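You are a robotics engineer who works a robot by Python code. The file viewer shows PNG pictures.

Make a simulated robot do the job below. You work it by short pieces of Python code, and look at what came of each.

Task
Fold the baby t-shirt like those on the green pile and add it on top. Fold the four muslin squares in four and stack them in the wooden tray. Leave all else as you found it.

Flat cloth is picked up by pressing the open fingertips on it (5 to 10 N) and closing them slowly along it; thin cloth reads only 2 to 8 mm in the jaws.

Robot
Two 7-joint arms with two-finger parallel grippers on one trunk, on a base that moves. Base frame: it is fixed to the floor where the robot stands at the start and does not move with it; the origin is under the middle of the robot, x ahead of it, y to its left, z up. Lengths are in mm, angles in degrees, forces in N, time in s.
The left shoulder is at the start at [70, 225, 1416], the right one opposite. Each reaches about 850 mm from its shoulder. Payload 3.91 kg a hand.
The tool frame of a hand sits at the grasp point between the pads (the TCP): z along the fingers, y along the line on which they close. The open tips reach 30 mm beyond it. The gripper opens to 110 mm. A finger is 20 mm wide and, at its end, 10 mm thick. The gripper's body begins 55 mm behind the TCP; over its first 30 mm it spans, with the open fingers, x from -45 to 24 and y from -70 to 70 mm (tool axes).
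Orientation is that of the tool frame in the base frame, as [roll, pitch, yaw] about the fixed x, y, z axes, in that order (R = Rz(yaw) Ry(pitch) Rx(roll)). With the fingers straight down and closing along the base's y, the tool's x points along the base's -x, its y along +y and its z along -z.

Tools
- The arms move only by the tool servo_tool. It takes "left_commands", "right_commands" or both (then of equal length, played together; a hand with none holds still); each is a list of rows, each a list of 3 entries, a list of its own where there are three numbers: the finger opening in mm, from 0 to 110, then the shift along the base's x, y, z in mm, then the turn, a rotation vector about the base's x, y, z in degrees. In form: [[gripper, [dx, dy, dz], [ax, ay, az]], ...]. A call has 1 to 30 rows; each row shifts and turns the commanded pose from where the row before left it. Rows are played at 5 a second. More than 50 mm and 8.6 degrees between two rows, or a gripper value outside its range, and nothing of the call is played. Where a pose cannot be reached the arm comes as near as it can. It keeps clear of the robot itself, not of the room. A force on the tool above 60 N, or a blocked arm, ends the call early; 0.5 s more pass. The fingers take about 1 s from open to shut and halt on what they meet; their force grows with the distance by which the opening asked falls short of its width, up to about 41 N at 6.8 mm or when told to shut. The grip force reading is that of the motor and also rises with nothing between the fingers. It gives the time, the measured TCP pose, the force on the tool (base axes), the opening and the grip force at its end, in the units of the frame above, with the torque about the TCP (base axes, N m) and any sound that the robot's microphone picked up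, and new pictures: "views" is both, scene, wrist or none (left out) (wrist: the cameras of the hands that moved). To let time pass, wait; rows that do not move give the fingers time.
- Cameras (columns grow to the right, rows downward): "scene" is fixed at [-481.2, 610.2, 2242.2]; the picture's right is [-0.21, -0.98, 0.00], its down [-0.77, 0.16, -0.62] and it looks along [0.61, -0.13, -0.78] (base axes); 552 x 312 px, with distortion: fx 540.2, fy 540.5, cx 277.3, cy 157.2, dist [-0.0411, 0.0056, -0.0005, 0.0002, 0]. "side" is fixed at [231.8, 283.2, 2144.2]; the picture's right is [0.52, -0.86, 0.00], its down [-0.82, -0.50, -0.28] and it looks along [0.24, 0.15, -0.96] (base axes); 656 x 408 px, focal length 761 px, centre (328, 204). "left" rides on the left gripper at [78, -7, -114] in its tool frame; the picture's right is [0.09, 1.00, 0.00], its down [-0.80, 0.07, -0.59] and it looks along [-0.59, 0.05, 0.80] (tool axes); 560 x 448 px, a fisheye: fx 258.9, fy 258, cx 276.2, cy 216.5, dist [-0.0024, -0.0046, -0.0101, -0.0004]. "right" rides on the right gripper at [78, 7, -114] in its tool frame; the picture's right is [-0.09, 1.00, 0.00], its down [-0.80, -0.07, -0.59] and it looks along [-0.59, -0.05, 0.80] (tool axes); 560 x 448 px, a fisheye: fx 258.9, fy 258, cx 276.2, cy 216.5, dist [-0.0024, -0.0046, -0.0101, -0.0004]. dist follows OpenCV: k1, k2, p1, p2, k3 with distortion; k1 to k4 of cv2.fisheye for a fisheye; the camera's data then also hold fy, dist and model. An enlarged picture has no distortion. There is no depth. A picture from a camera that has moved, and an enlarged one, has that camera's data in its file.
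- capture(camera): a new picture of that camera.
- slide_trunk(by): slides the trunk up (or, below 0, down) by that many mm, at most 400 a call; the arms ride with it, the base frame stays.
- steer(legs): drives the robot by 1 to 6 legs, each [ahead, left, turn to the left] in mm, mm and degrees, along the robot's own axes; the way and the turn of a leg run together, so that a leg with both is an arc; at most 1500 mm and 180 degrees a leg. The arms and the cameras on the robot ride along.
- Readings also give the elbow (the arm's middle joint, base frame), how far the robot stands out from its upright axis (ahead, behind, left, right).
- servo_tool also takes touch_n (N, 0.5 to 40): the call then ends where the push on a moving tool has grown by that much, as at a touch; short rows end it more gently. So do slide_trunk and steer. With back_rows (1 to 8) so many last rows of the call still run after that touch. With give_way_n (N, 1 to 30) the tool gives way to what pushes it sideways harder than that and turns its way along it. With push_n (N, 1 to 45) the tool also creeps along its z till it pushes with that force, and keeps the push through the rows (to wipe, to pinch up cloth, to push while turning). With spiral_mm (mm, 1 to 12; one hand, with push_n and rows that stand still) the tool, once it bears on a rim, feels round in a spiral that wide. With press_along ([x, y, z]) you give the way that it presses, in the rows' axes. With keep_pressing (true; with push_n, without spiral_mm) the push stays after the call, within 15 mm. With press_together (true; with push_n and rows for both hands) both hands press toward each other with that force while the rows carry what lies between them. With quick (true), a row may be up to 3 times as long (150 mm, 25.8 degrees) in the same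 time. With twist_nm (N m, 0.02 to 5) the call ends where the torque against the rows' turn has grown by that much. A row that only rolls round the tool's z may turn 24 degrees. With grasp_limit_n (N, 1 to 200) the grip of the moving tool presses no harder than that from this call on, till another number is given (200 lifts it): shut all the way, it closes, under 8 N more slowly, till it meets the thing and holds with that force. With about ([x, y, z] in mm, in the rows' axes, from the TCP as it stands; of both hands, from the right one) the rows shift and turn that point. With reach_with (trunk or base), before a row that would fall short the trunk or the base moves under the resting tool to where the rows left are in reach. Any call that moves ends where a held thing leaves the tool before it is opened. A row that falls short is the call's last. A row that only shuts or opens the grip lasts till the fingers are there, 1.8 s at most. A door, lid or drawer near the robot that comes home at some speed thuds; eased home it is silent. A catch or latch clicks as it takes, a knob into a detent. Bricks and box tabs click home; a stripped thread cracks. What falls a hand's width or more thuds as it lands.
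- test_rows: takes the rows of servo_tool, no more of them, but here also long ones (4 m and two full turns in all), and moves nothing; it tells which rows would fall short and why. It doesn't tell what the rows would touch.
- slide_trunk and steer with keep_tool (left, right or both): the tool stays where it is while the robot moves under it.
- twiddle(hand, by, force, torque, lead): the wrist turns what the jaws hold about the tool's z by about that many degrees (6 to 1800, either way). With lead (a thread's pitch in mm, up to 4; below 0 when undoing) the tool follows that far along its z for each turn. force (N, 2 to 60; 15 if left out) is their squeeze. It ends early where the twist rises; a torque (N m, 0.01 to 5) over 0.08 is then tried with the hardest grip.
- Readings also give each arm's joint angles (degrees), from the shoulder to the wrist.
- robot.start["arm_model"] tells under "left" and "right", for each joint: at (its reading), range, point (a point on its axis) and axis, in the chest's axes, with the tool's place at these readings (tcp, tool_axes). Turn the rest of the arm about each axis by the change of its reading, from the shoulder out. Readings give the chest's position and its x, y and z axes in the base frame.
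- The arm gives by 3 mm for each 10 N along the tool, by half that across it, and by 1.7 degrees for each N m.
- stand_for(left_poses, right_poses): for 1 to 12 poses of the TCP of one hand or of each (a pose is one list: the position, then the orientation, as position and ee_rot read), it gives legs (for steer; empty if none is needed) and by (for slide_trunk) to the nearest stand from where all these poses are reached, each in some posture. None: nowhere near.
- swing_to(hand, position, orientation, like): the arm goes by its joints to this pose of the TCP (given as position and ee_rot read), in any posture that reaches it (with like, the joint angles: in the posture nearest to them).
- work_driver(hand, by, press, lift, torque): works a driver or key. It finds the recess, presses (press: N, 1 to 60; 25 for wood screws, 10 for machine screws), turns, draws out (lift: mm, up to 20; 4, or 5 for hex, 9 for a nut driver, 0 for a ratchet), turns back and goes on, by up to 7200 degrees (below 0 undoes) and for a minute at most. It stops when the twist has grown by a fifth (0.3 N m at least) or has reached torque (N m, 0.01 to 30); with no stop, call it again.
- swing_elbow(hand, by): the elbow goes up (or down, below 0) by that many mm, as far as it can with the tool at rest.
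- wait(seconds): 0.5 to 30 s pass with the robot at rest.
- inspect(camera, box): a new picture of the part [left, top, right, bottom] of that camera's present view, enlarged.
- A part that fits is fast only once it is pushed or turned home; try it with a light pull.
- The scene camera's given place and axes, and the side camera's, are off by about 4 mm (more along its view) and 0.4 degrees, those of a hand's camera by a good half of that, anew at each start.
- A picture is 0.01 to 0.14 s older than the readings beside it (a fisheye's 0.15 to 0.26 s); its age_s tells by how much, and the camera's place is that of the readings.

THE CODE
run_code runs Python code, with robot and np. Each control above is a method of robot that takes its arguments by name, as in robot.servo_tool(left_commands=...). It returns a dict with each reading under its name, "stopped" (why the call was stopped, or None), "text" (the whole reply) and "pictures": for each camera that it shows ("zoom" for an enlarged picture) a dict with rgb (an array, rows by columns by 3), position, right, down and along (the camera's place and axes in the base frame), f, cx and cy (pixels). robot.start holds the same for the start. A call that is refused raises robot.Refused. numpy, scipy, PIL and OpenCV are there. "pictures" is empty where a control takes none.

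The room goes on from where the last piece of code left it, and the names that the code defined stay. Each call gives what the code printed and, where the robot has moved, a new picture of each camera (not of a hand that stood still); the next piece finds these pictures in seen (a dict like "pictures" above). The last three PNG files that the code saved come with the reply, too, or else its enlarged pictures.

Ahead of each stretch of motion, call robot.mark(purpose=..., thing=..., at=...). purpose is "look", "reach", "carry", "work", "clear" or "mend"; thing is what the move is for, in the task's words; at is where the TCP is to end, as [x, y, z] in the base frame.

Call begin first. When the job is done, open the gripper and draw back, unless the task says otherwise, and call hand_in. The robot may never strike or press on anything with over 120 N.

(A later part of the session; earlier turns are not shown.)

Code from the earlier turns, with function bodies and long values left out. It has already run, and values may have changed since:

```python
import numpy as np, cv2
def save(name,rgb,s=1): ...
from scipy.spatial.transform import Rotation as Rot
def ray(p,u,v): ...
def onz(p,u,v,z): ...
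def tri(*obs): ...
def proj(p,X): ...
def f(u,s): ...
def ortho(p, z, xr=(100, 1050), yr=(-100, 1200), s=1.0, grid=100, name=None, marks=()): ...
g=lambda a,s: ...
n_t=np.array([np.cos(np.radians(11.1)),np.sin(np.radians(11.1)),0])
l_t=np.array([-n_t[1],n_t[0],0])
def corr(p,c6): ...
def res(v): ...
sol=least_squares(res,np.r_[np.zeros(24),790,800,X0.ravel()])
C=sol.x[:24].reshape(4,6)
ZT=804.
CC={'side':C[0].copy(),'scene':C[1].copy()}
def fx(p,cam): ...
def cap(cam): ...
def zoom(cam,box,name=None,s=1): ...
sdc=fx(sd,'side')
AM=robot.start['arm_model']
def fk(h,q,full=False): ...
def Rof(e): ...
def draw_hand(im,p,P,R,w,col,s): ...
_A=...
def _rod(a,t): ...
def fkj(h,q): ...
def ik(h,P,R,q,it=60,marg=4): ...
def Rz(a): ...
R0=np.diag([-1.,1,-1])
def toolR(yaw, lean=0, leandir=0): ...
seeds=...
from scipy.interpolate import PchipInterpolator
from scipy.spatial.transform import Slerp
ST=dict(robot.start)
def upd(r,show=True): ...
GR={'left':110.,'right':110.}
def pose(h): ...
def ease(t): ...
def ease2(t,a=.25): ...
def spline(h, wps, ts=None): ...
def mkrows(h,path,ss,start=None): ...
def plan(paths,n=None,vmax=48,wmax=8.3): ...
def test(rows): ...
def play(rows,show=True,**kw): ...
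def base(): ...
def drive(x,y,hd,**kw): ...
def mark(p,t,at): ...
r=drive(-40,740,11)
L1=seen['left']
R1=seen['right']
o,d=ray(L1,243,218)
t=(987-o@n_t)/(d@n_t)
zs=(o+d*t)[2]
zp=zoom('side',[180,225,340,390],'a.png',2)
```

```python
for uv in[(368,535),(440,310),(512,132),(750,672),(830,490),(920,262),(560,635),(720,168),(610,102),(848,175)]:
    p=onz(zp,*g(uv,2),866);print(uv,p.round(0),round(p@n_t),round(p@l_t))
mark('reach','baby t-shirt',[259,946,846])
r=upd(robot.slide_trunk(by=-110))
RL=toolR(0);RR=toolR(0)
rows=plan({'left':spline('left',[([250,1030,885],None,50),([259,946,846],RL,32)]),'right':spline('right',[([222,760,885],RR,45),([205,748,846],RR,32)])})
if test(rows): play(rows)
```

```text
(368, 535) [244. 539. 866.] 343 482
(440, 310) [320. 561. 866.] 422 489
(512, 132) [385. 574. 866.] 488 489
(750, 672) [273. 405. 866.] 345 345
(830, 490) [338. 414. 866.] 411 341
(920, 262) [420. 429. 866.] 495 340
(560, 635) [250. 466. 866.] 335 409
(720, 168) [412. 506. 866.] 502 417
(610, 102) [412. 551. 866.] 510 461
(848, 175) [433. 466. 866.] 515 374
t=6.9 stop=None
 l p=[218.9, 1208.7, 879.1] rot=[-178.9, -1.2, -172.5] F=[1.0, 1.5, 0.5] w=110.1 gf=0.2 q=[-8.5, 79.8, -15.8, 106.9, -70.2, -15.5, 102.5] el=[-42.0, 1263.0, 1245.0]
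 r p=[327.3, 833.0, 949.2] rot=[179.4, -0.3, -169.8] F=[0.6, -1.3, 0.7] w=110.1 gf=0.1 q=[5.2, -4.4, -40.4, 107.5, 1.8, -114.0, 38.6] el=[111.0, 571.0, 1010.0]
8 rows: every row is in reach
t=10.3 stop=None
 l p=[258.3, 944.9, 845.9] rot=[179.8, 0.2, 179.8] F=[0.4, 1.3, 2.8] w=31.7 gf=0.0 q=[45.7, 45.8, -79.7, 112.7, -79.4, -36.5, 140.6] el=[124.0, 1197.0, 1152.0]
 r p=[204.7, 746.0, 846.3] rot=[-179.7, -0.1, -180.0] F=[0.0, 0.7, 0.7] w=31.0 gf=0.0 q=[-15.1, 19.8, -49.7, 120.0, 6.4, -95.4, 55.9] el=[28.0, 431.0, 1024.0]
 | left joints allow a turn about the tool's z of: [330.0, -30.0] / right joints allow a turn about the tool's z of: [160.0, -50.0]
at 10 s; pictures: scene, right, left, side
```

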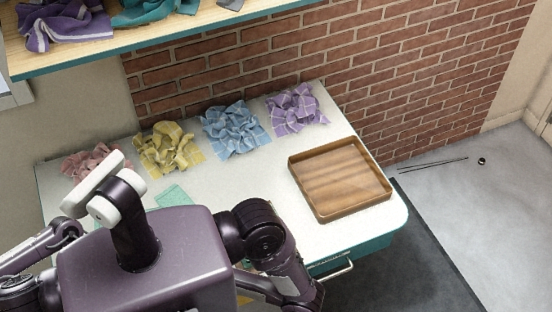

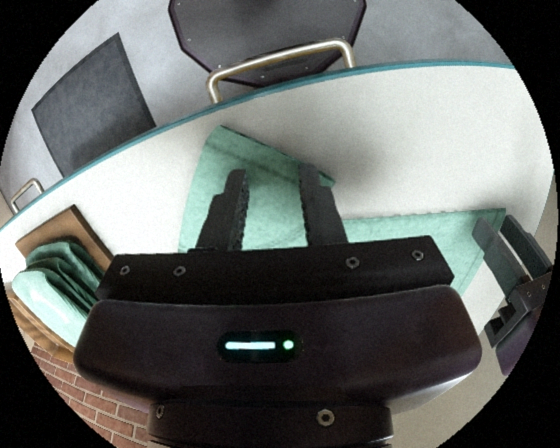

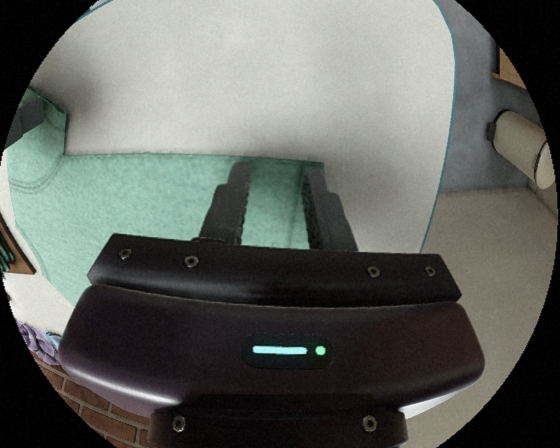

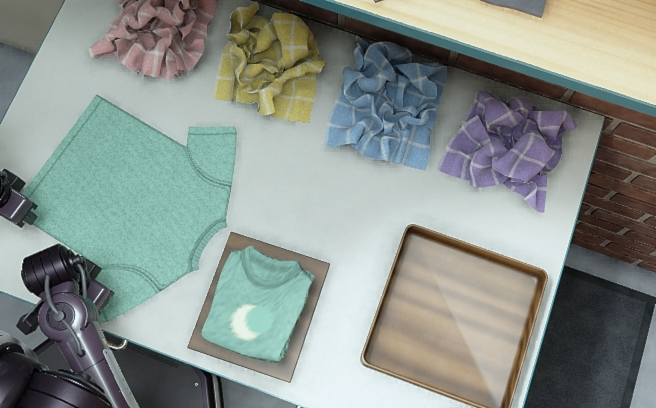

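```python
CC['left']=np.zeros(6);CC['right']=np.zeros(6)
def foot(h,z=None,s=5,rad=70,name=None,p=None,w=None,at=None):
    p=p or cap(h);P,R=pose(h);w=w or ST[h+'_grip_width'];z=z or ZT+1
    if at is not None:P,R=at
    c=P+R[:,2]*30
    xr=(round(c[0]-rad),round(c[0]+rad));yr=(round(c[1]-rad),round(c[1]+rad))
    im=ortho(p,z,xr,yr,s,grid=20)
    for sy in(-1,1):
        pts=np.array([P+R@np.array([x,sy*y,30]) for x,y in[(-10,w/2),(10,w/2),(10,w/2+10),(-10,w/2+10)]])
        cv2.polylines(im,[np.stack([(yr[1]-pts[:,1])*s,(xr[1]-pts[:,0])*s],-1).astype(np.int32)],True,(255,255,0),2)
    if name:save(name,im)
    return im
save('a.png',np.hstack([foot('left'),foot('right')]))
def foldpath(h,xf,x1,z1,k,lean1,y1=None,sgn=1,gz=26):
    P,R=pose(h);G=P+R[:,2]*gz;x0=G[0];z0=G[2];y0=G[1];y1=y0 if y1 is None else y1
    xm=(x0+x1)/2;r=(x1-x0)/2
    def path(s):
        th=np.pi*s
        Gs=np.array([xm-r*np.cos(th),y0+(y1-y0)*s,z0+(z1-z0)*s+k*abs(r)*np.sin(th)])
        Rs=Rot.from_rotvec([0,np.radians(lean1*sgn*s),0]).as_matrix()@R
        return Gs-Rs[:,2]*gz,Rs,0
    return path
rows=plan({'left':foldpath('left',308,358,820,.85,40),'right':foldpath('right',308,412,820,.7,28)},n=14)
test(rows)
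```

```text
14 rows: right hand would fall short: row 6, 7, 8, 9, 12, 13, 14 (row 6: joint 6 at its end (1 is at the shoulder); short by 14.0 mm and 1.0 degrees; another posture of the arm reaches the last pose; with reach_with the robot looks for a place from which the rows are in reach)
at 10 s; pictures: scene, side, a.png
```

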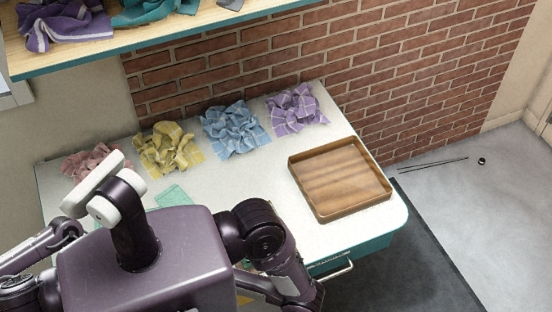

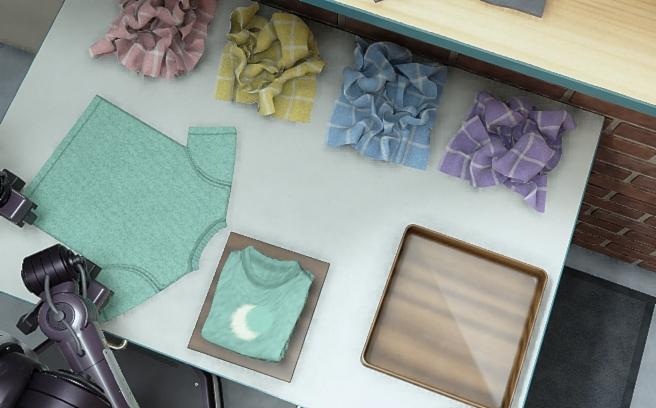

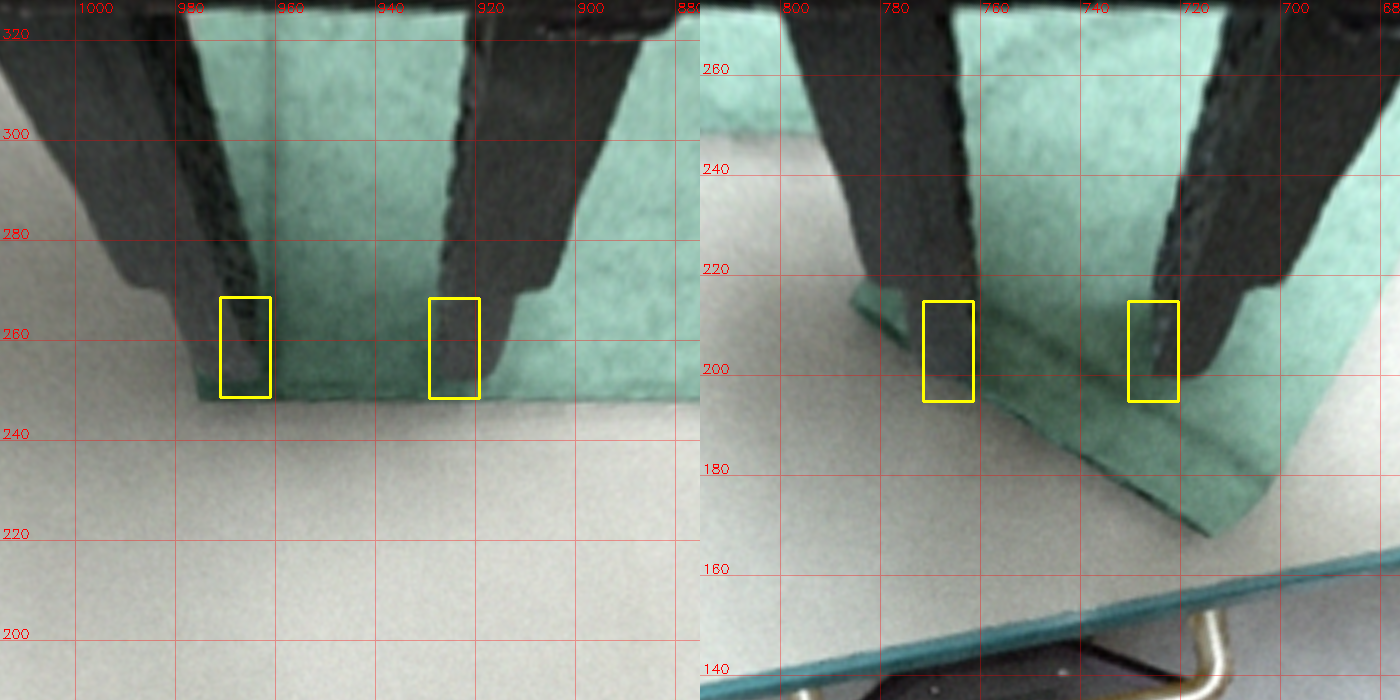

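```python
Z3=[0,0,0]
mark('reach','baby t-shirt',[257,949,835])
r=play({'left':[[32,[-1.5,4,-3],Z3]]+[[32,Z3,Z3]]*3,'right':[[32,[-2,0,-3],Z3]]+[[32,Z3,Z3]]*3},push_n=7)
```

```text
t=11.6 stop=None
 l p=[256.8, 948.9, 840.7] rot=[179.8, 0.1, 179.8] F=[1.5, 0.6, 1.2] w=31.7 gf=0.0 q=[45.1, 46.5, -79.9, 112.3, -78.0, -36.8, 139.0] el=[120.0, 1200.0, 1152.0]
 r p=[203.0, 746.0, 835.9] rot=[-179.7, -0.1, -180.0] F=[-0.3, -0.3, 0.9] w=31.0 gf=0.0 q=[-15.4, 19.9, -49.8, 118.5, 6.5, -93.7, 56.0] el=[27.0, 430.0, 1025.0]
 | left joints allow a turn about the tool's z of: [330.0, -30.0] / right joints allow a turn about the tool's z of: [160.0, -280.0]
at 12 s; pictures: scene, right, left, side
```

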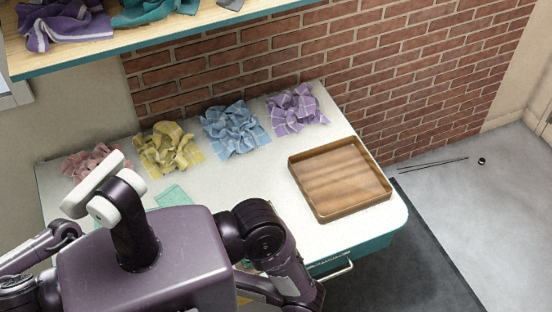

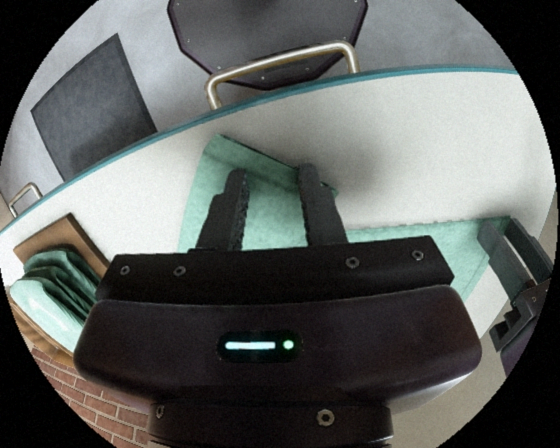

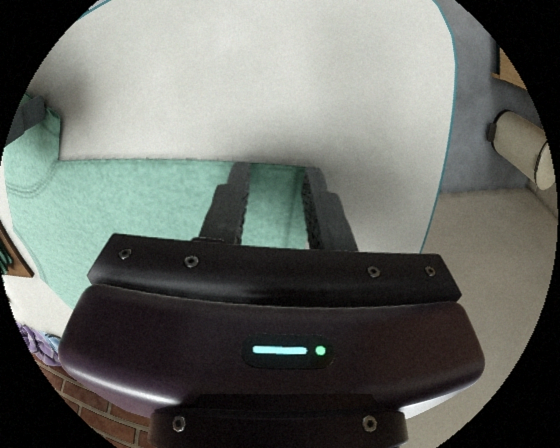

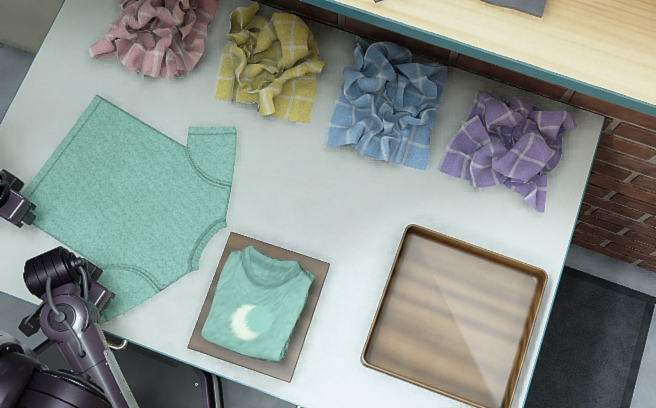

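```python
r=play({'left':[[32,[0,0,-3],Z3]]+[[32,Z3,Z3]]*6,'right':[[32,Z3,Z3]]*7},push_n=7)
```

```text
t=13.4 stop=None
 l p=[257.1, 948.9, 833.0] rot=[179.8, 0.2, 179.8] F=[0.1, -0.8, 2.6] w=31.7 gf=0.0 q=[44.4, 46.3, -80.2, 111.0, -76.5, -37.3, 137.4] el=[119.0, 1199.0, 1149.0]
 r p=[203.1, 746.4, 832.7] rot=[-179.8, 0.0, -180.0] F=[0.5, -1.4, 6.3] w=31.0 gf=0.1 q=[-15.3, 19.9, -49.8, 117.9, 6.5, -93.1, 56.0] el=[27.0, 431.0, 1024.0]
 | left joints allow a turn about the tool's z of: [330.0, -40.0] / right joints allow a turn about the tool's z of: [160.0, -280.0]
at 13 s; pictures: scene, right, left, side
```

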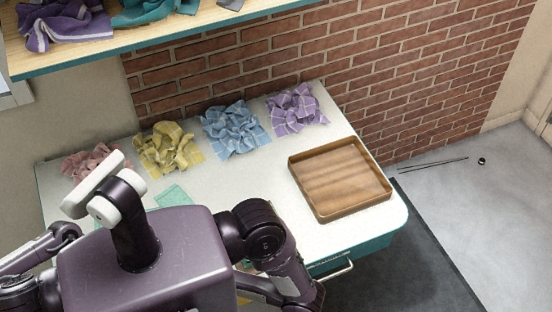

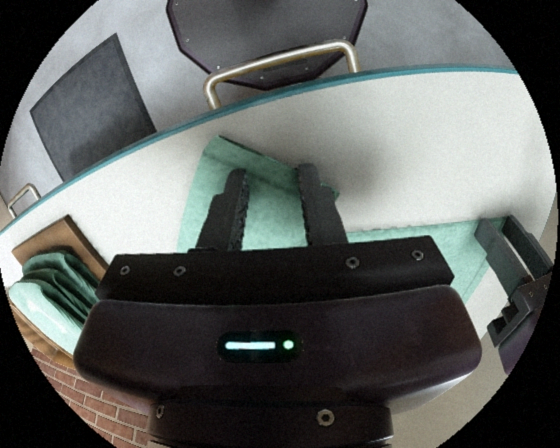

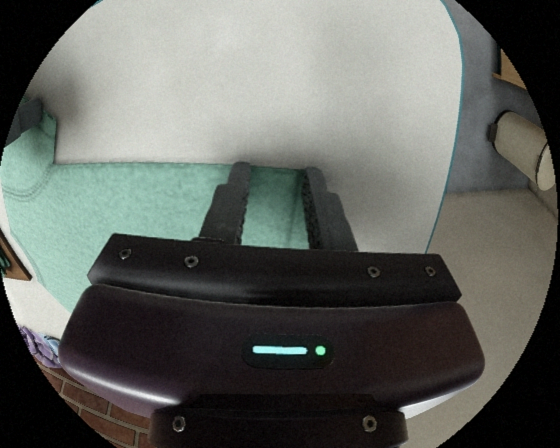

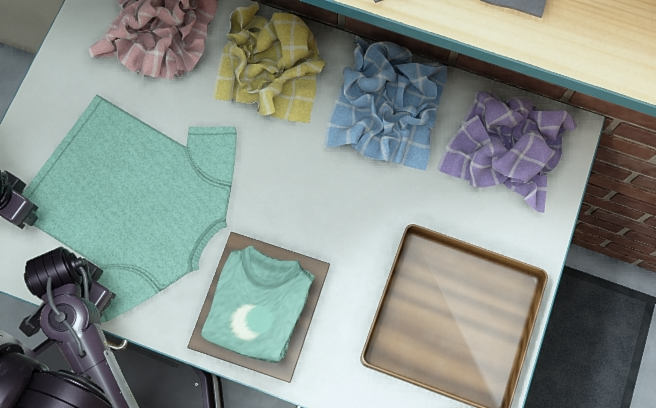

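```python
ZT=803.
mark('work','baby t-shirt',[257,937,833])
gs=[28,24,20,16,12,8,4,0]
r=play({'left':[[32,Z3,Z3]]*3+[[q,[0,-1.6 if i>0 else 0,0],Z3] for i,q in enumerate(gs)]+[[0,[0,-1.6,0],Z3],[0,Z3,Z3]],'right':[[32,Z3,Z3]]*3+[[q,Z3,Z3] for q in gs]+[[0,Z3,Z3]]*2},push_n=7)
a=zoom('left',[200,110,350,260]);b=zoom('right',[200,110,350,260]);save('a.png',np.hstack([a['rgb'],b['rgb']]))
for l in (20,12,5):
    rows=plan({'left':foldpath('left',308,358,820,.85,40),'right':foldpath('right',308,412,820,.7,l)},n=14);test(rows)
```

```text
t=16.9 stop=None
 l p=[257.6, 937.0, 832.1] rot=[179.9, 0.3, 179.8] F=[1.4, 3.0, 8.4] w=2.6 gf=41.1 q=[44.3, 44.1, -80.3, 110.4, -77.3, -38.1, 139.0] el=[125.0, 1191.0, 1143.0]
 r p=[203.1, 746.9, 832.5] rot=[179.8, 0.3, 179.9] F=[-0.6, 0.7, 8.0] w=3.5 gf=28.0 q=[-15.5, 20.0, -49.8, 118.0, 6.6, -92.5, 55.9] el=[26.0, 430.0, 1025.0]
 | left joints allow a turn about the tool's z of: [330.0, -30.0] / right joints allow a turn about the tool's z of: [160.0, -280.0]
14 rows: right hand would fall short: row 7, 8, 10, 11, 12, 13 (row 7: joint 6 at its end (1 is at the shoulder); short by 7.0 mm and 0.0 degrees; another posture of the arm reaches the last pose; with reach_with the robot looks for a place from which the rows are in reach)
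14 rows: every row is in reach
14 rows: every row is in reach
at 17 s; pictures: scene, right, left, side, a.png
```

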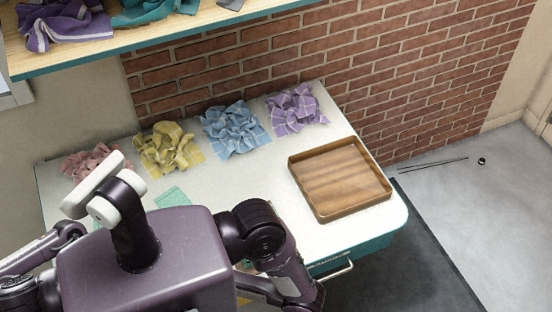

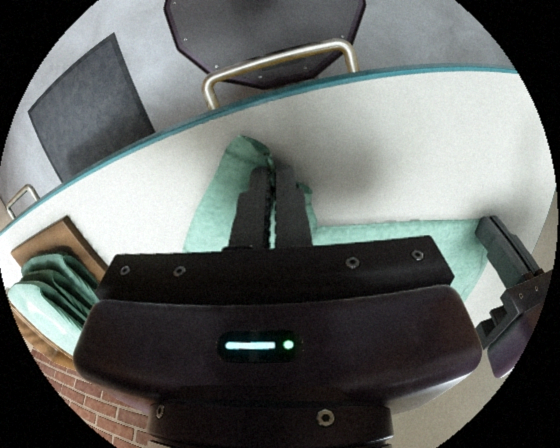

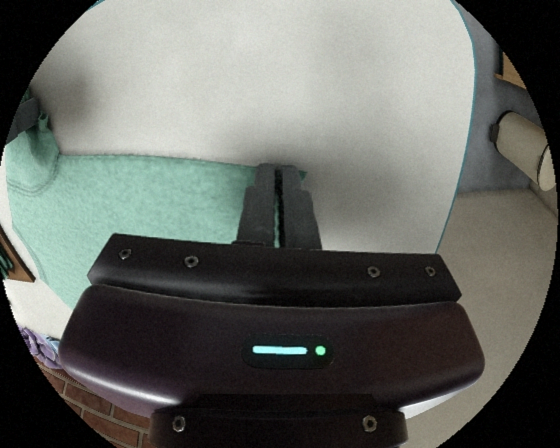

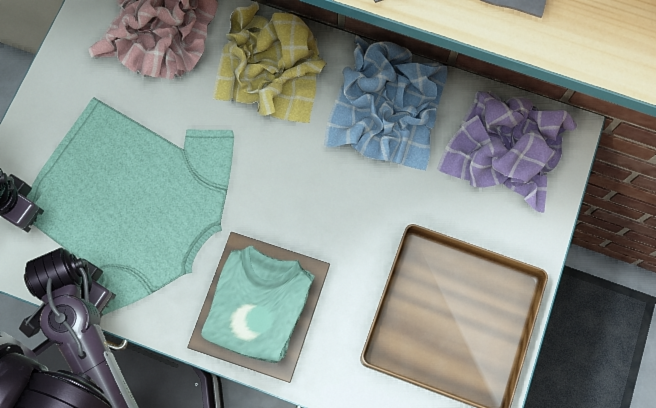

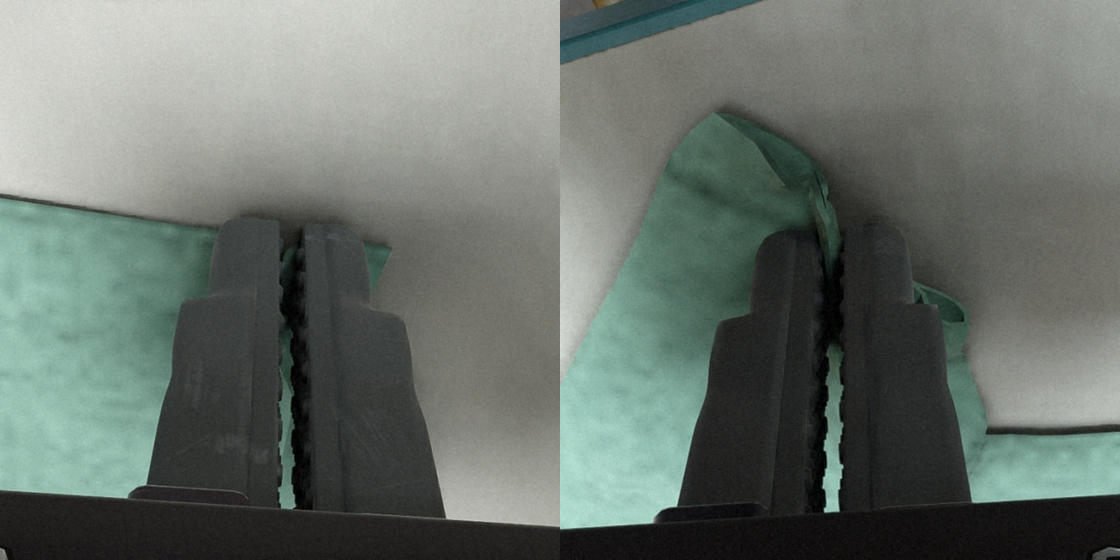

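```python
def top(name='a.png',xr=(130,640),yr=(560,1040),s=2,z=None,grid=50,marks=()):
    z=z or ZT+3
    c=np.array([[x,y,z] for x in xr for y in yr]);uv=proj(sdc,c)
    lo=np.clip(uv.min(0),0,[656,408]);hi=np.clip(uv.max(0),0,[656,408])
    p=zoom('side',[lo[0],lo[1],hi[0],hi[1]]);ortho(p,z,xr,yr,s,grid,name,marks);return p
top();
```

```text
at 17 s; pictures: a.png
```

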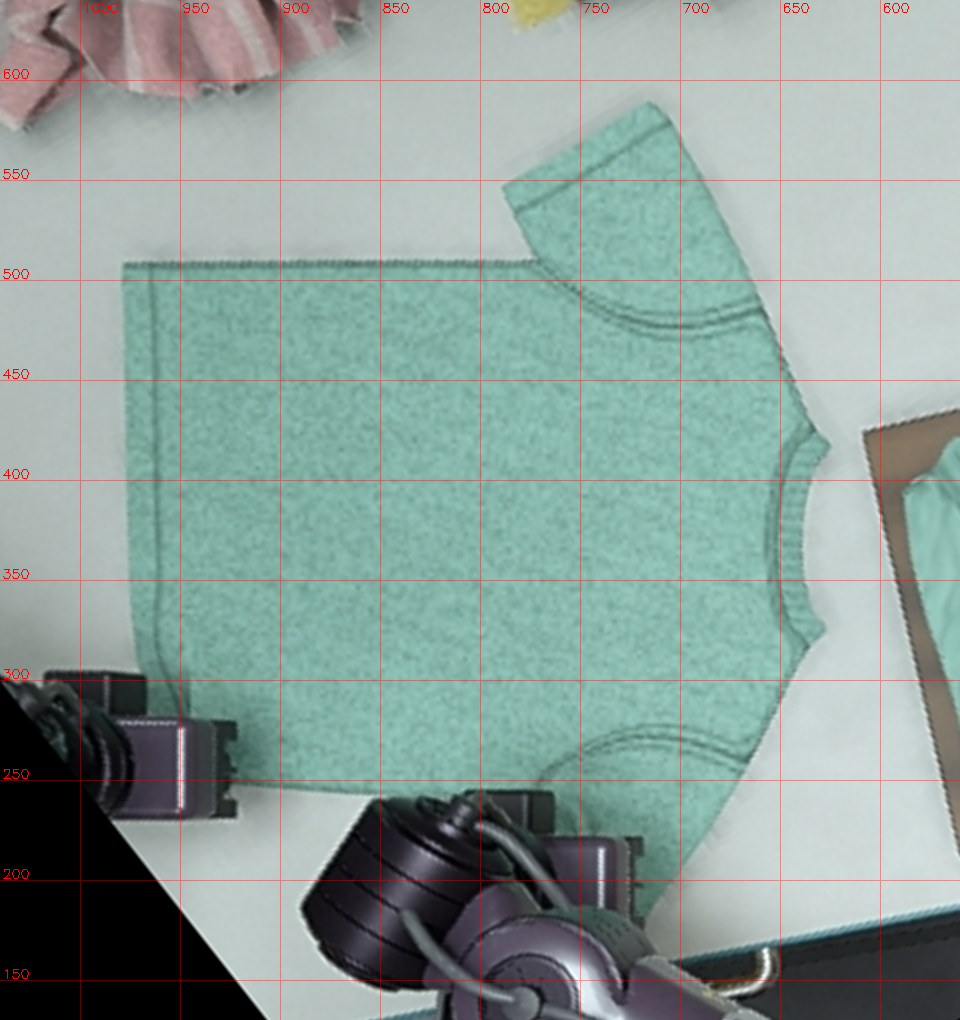

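```python
mark('work','baby t-shirt',[366,944,840])
rows=plan({'left':foldpath('left',0,349,821,.9,40,y1=944),'right':foldpath('right',0,393,819,.75,12,y1=745)},n=15)
if test(rows): play(rows)
top();
```

```text
15 rows: every row is in reach
t=20.7 stop=None
 l p=[367.4, 941.8, 839.0] rot=[180.0, -39.9, 179.9] F=[0.8, 0.0, 2.0] w=2.6 gf=41.2 q=[74.1, -8.1, -144.2, 33.4, -85.0, 54.5, 112.9] el=[283.0, 966.0, 1209.0]
 r p=[398.6, 743.6, 841.6] rot=[-179.9, -12.3, -180.0] F=[-1.1, -0.6, 1.0] w=3.5 gf=27.7 q=[5.4, -7.7, -16.2, 88.5, -1.4, -106.6, 28.7] el=[113.0, 581.0, 1012.0]
 | left joints allow a turn about the tool's z of: [290.0, -50.0] / right joints allow a turn about the tool's z of: [190.0, 0.0]
at 21 s; pictures: scene, right, left, side, a.png
```

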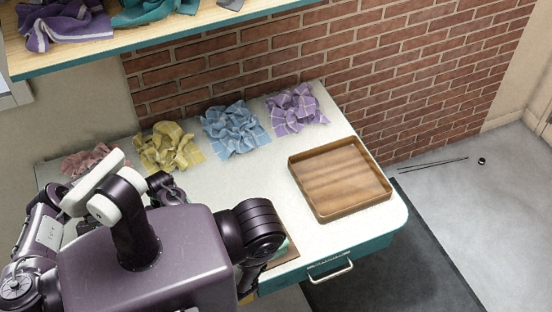

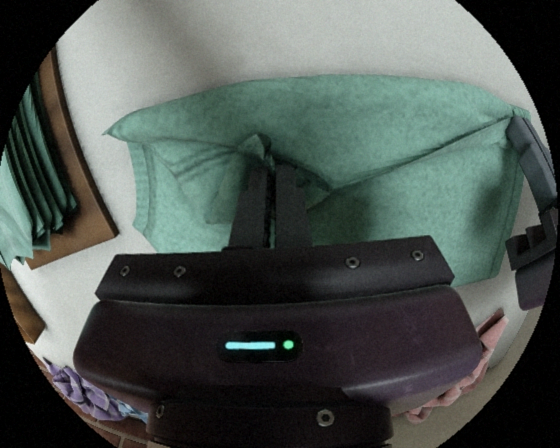

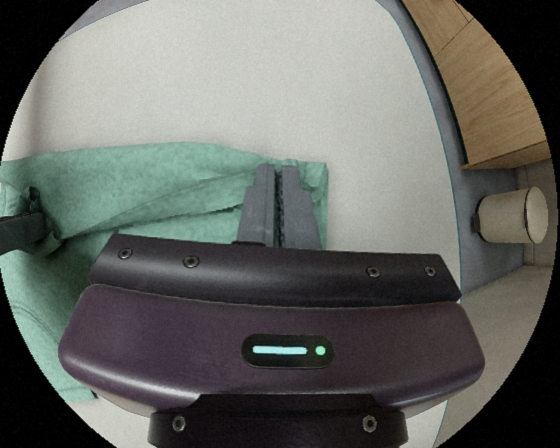

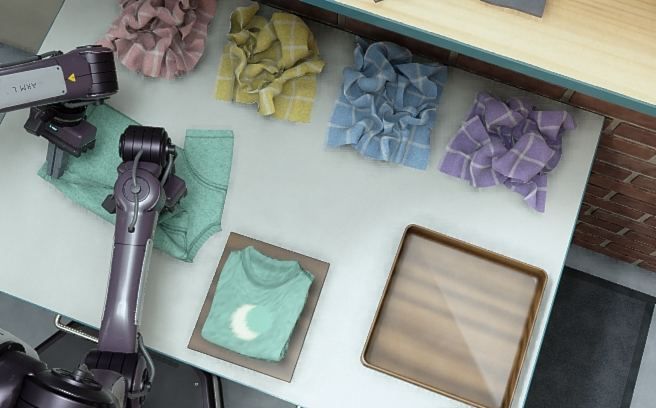

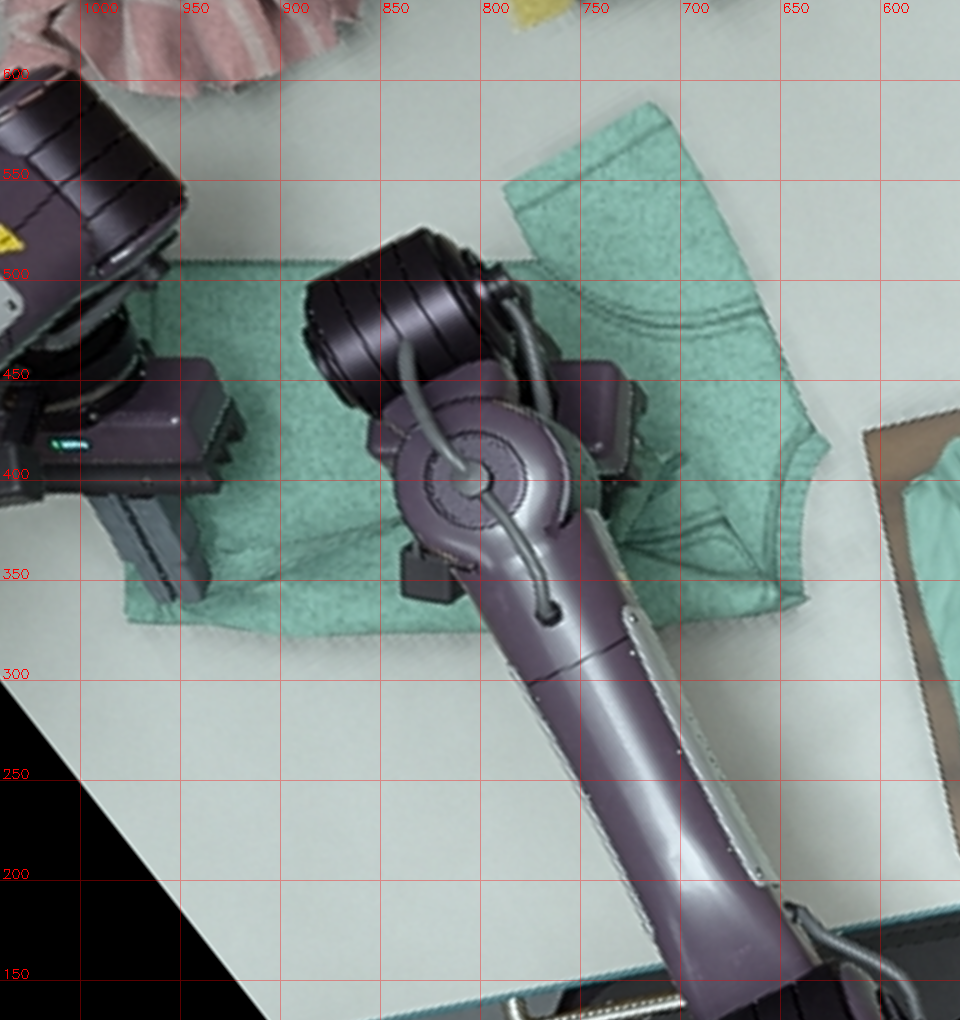

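```python
a=zoom('right',[90,50,330,270],'a.png',2);b=zoom('right',[330,60,520,260],'b.png',2);c=zoom('left',[120,100,360,270],'c.png',2)
```

```text
at 21 s; pictures: a.png, b.png, c.png
```

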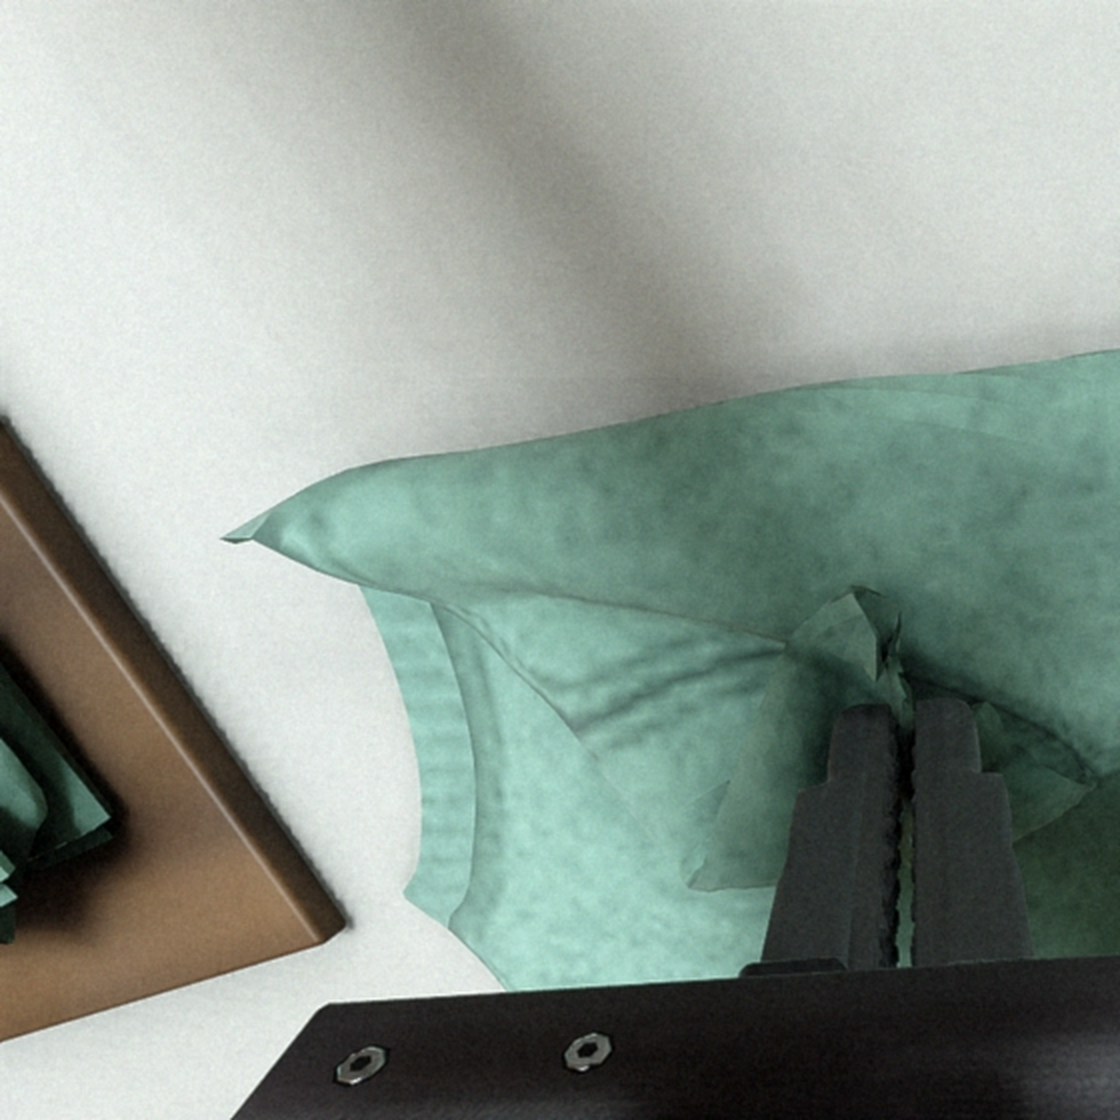

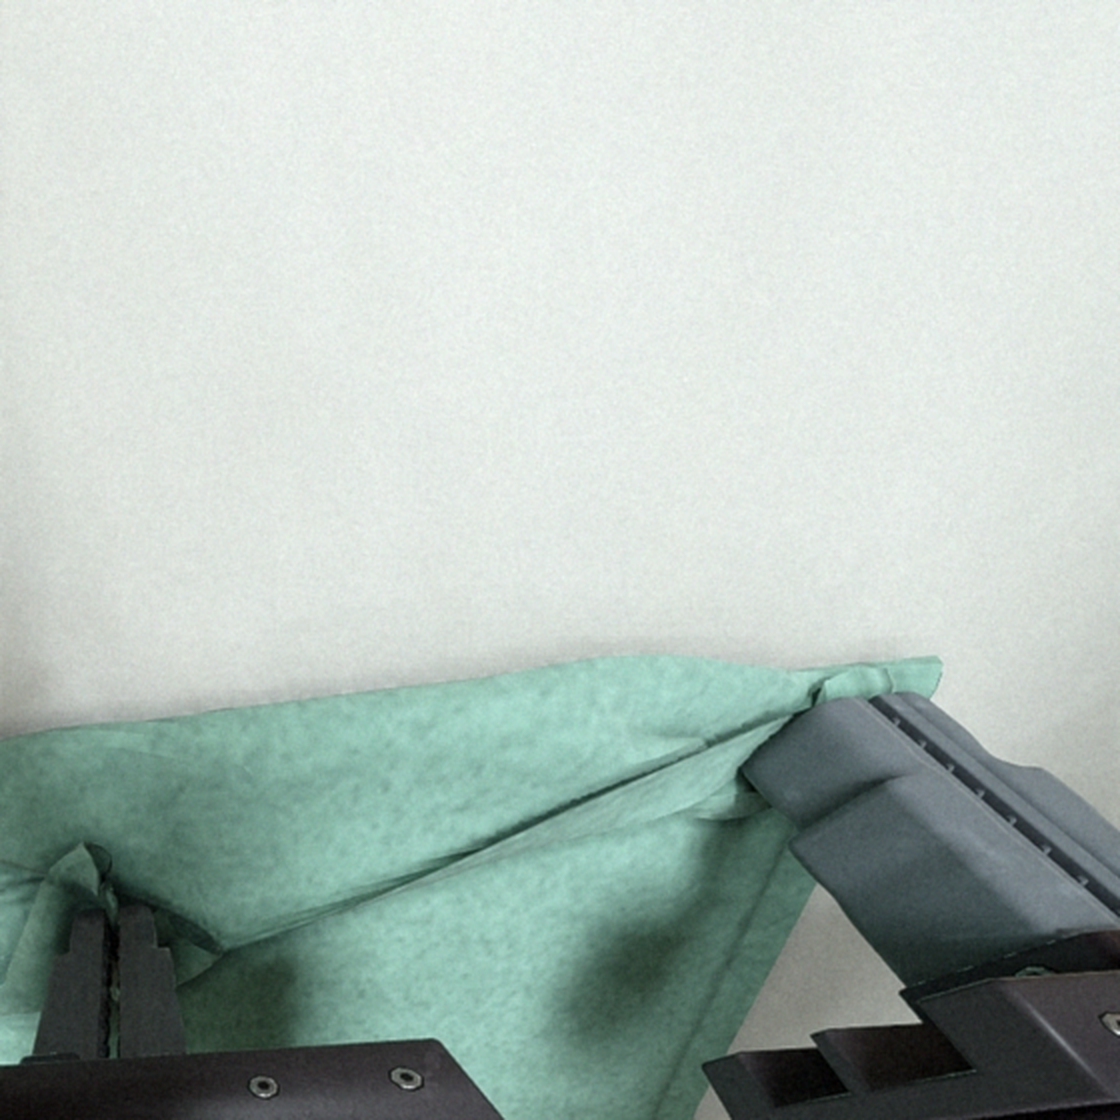

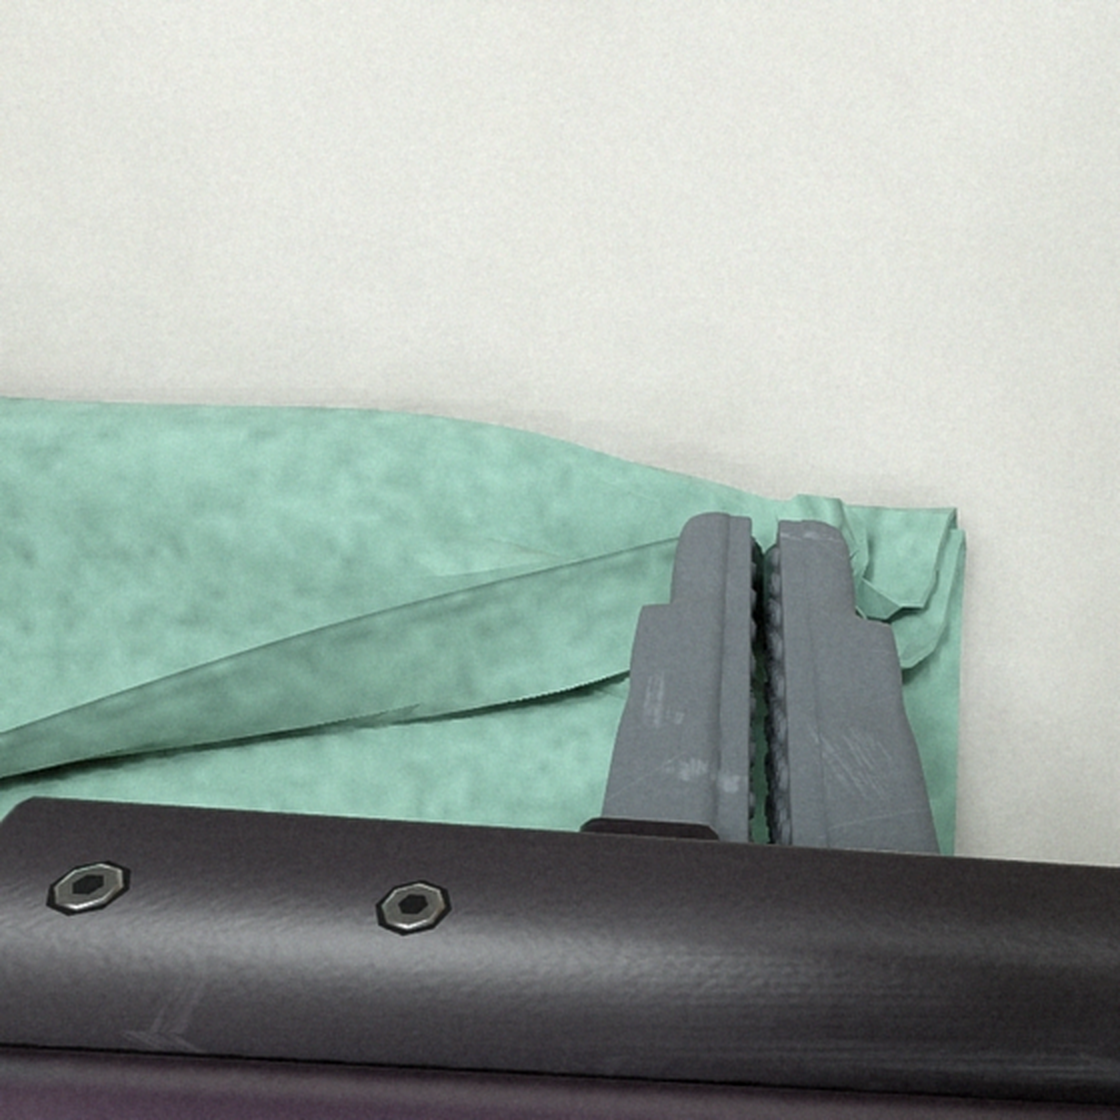

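```python
mark('mend','baby t-shirt',[249,940,837])
rows=plan({'left':foldpath('left',0,248,811,1.05,-40,y1=940),'right':foldpath('right',0,197,811,.8,-12,y1=747)},n=14)
if test(rows):
    play(rows,show=False)
    # open in place, the hem corner's finger going back outward
    play({'left':[[12,[0,3,0],Z3],[24,[0,4,2],Z3],[30,[0,2,10],Z3],[30,[0,0,14],Z3]],'right':[[12,Z3,Z3],[24,[0,0,2],Z3],[30,[0,0,10],Z3],[30,[0,0,14],Z3]]})
top();
a=zoom('left',[200,110,350,260]);b=zoom('right',[200,110,350,260]);save('b.png',np.hstack([a['rgb'],b['rgb']]))
```

```text
14 rows: every row is in reach
t=25.2 stop=None
 l p=[245.6, 950.5, 863.6] rot=[-180.0, 0.1, 180.0] F=[2.2, 0.4, 0.3] w=30.4 gf=0.1 q=[80.4, 43.6, -119.3, 120.1, -61.0, -23.6, 152.4] el=[186.0, 1201.0, 1258.0]
 r p=[196.9, 746.6, 863.1] rot=[-180.0, -0.3, -180.0] F=[-0.3, -0.5, -2.3] w=30.4 gf=0.0 q=[-17.0, 19.2, -47.8, 122.9, -0.7, -97.6, 61.1] el=[19.0, 433.0, 1026.0]
 | left joints allow a turn about the tool's z of: [330.0, -20.0] / right joints allow a turn about the tool's z of: [150.0, -50.0]
at 25 s; pictures: scene, right, left, side, a.png, b.png
```

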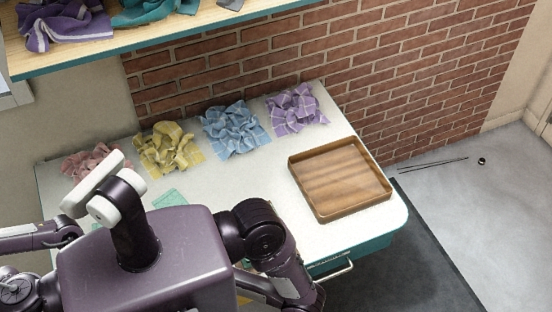

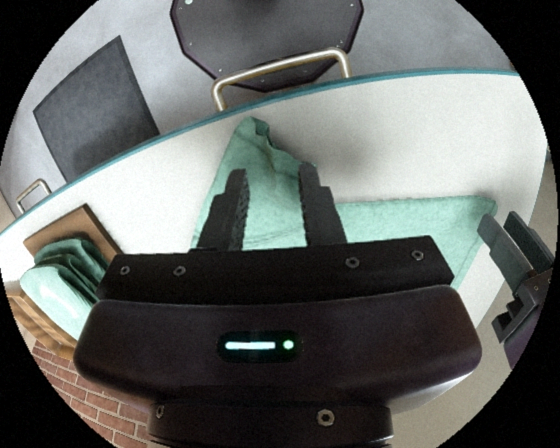

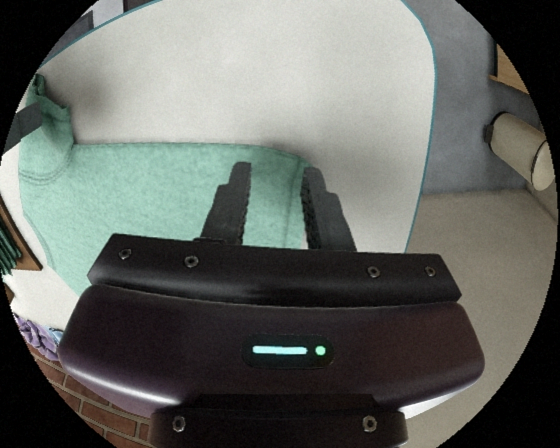

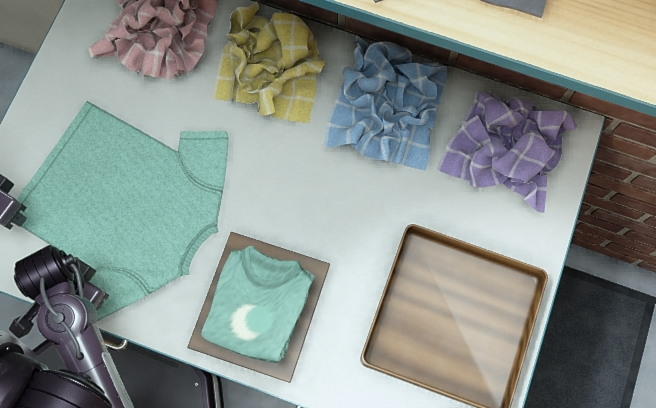

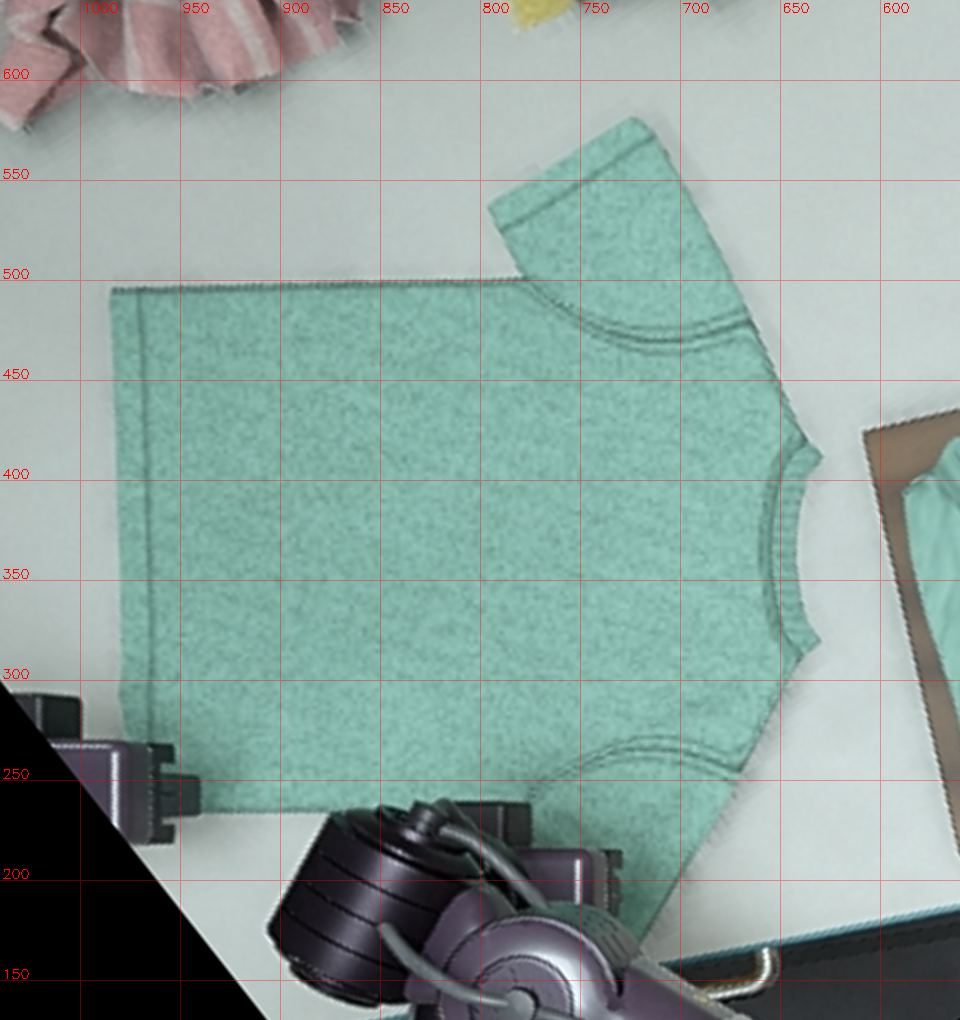

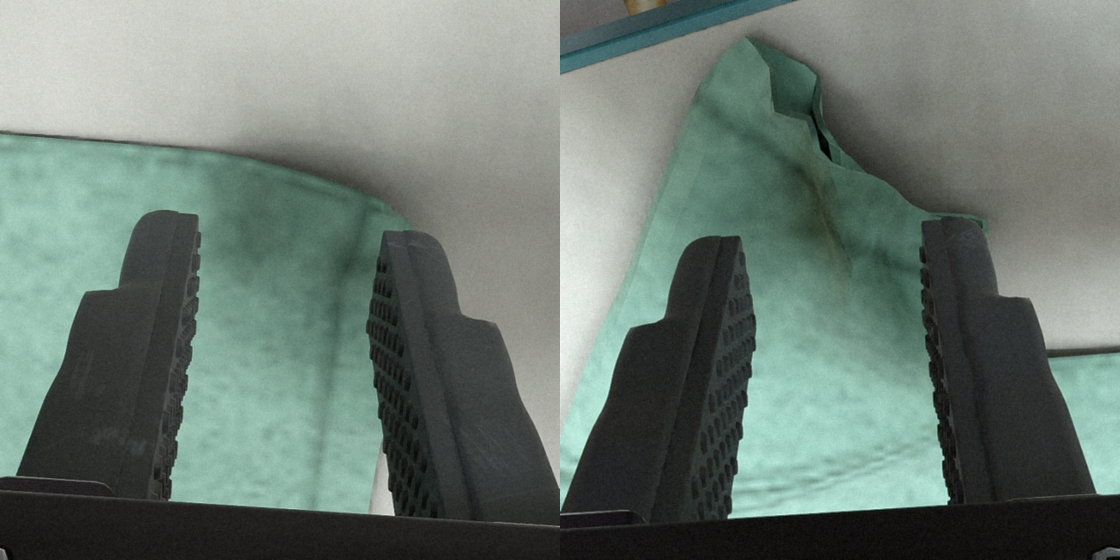

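```python
pl=zoom('left',[200,90,370,260]);pr=zoom('right',[190,90,360,260])
save('a.png',np.hstack([ortho(pl,ZT+3,(180,320),(880,1020),5,20),ortho(pr,ZT+3,(140,280),(680,820),5,20)]))
a=zoom('left',[15,60,100,180]);b=zoom('right',[430,170,520,260]);save('b.png',np.hstack([a['rgb'],b['rgb']]),1.3)
```

```text
at 25 s; pictures: a.png, b.png
```

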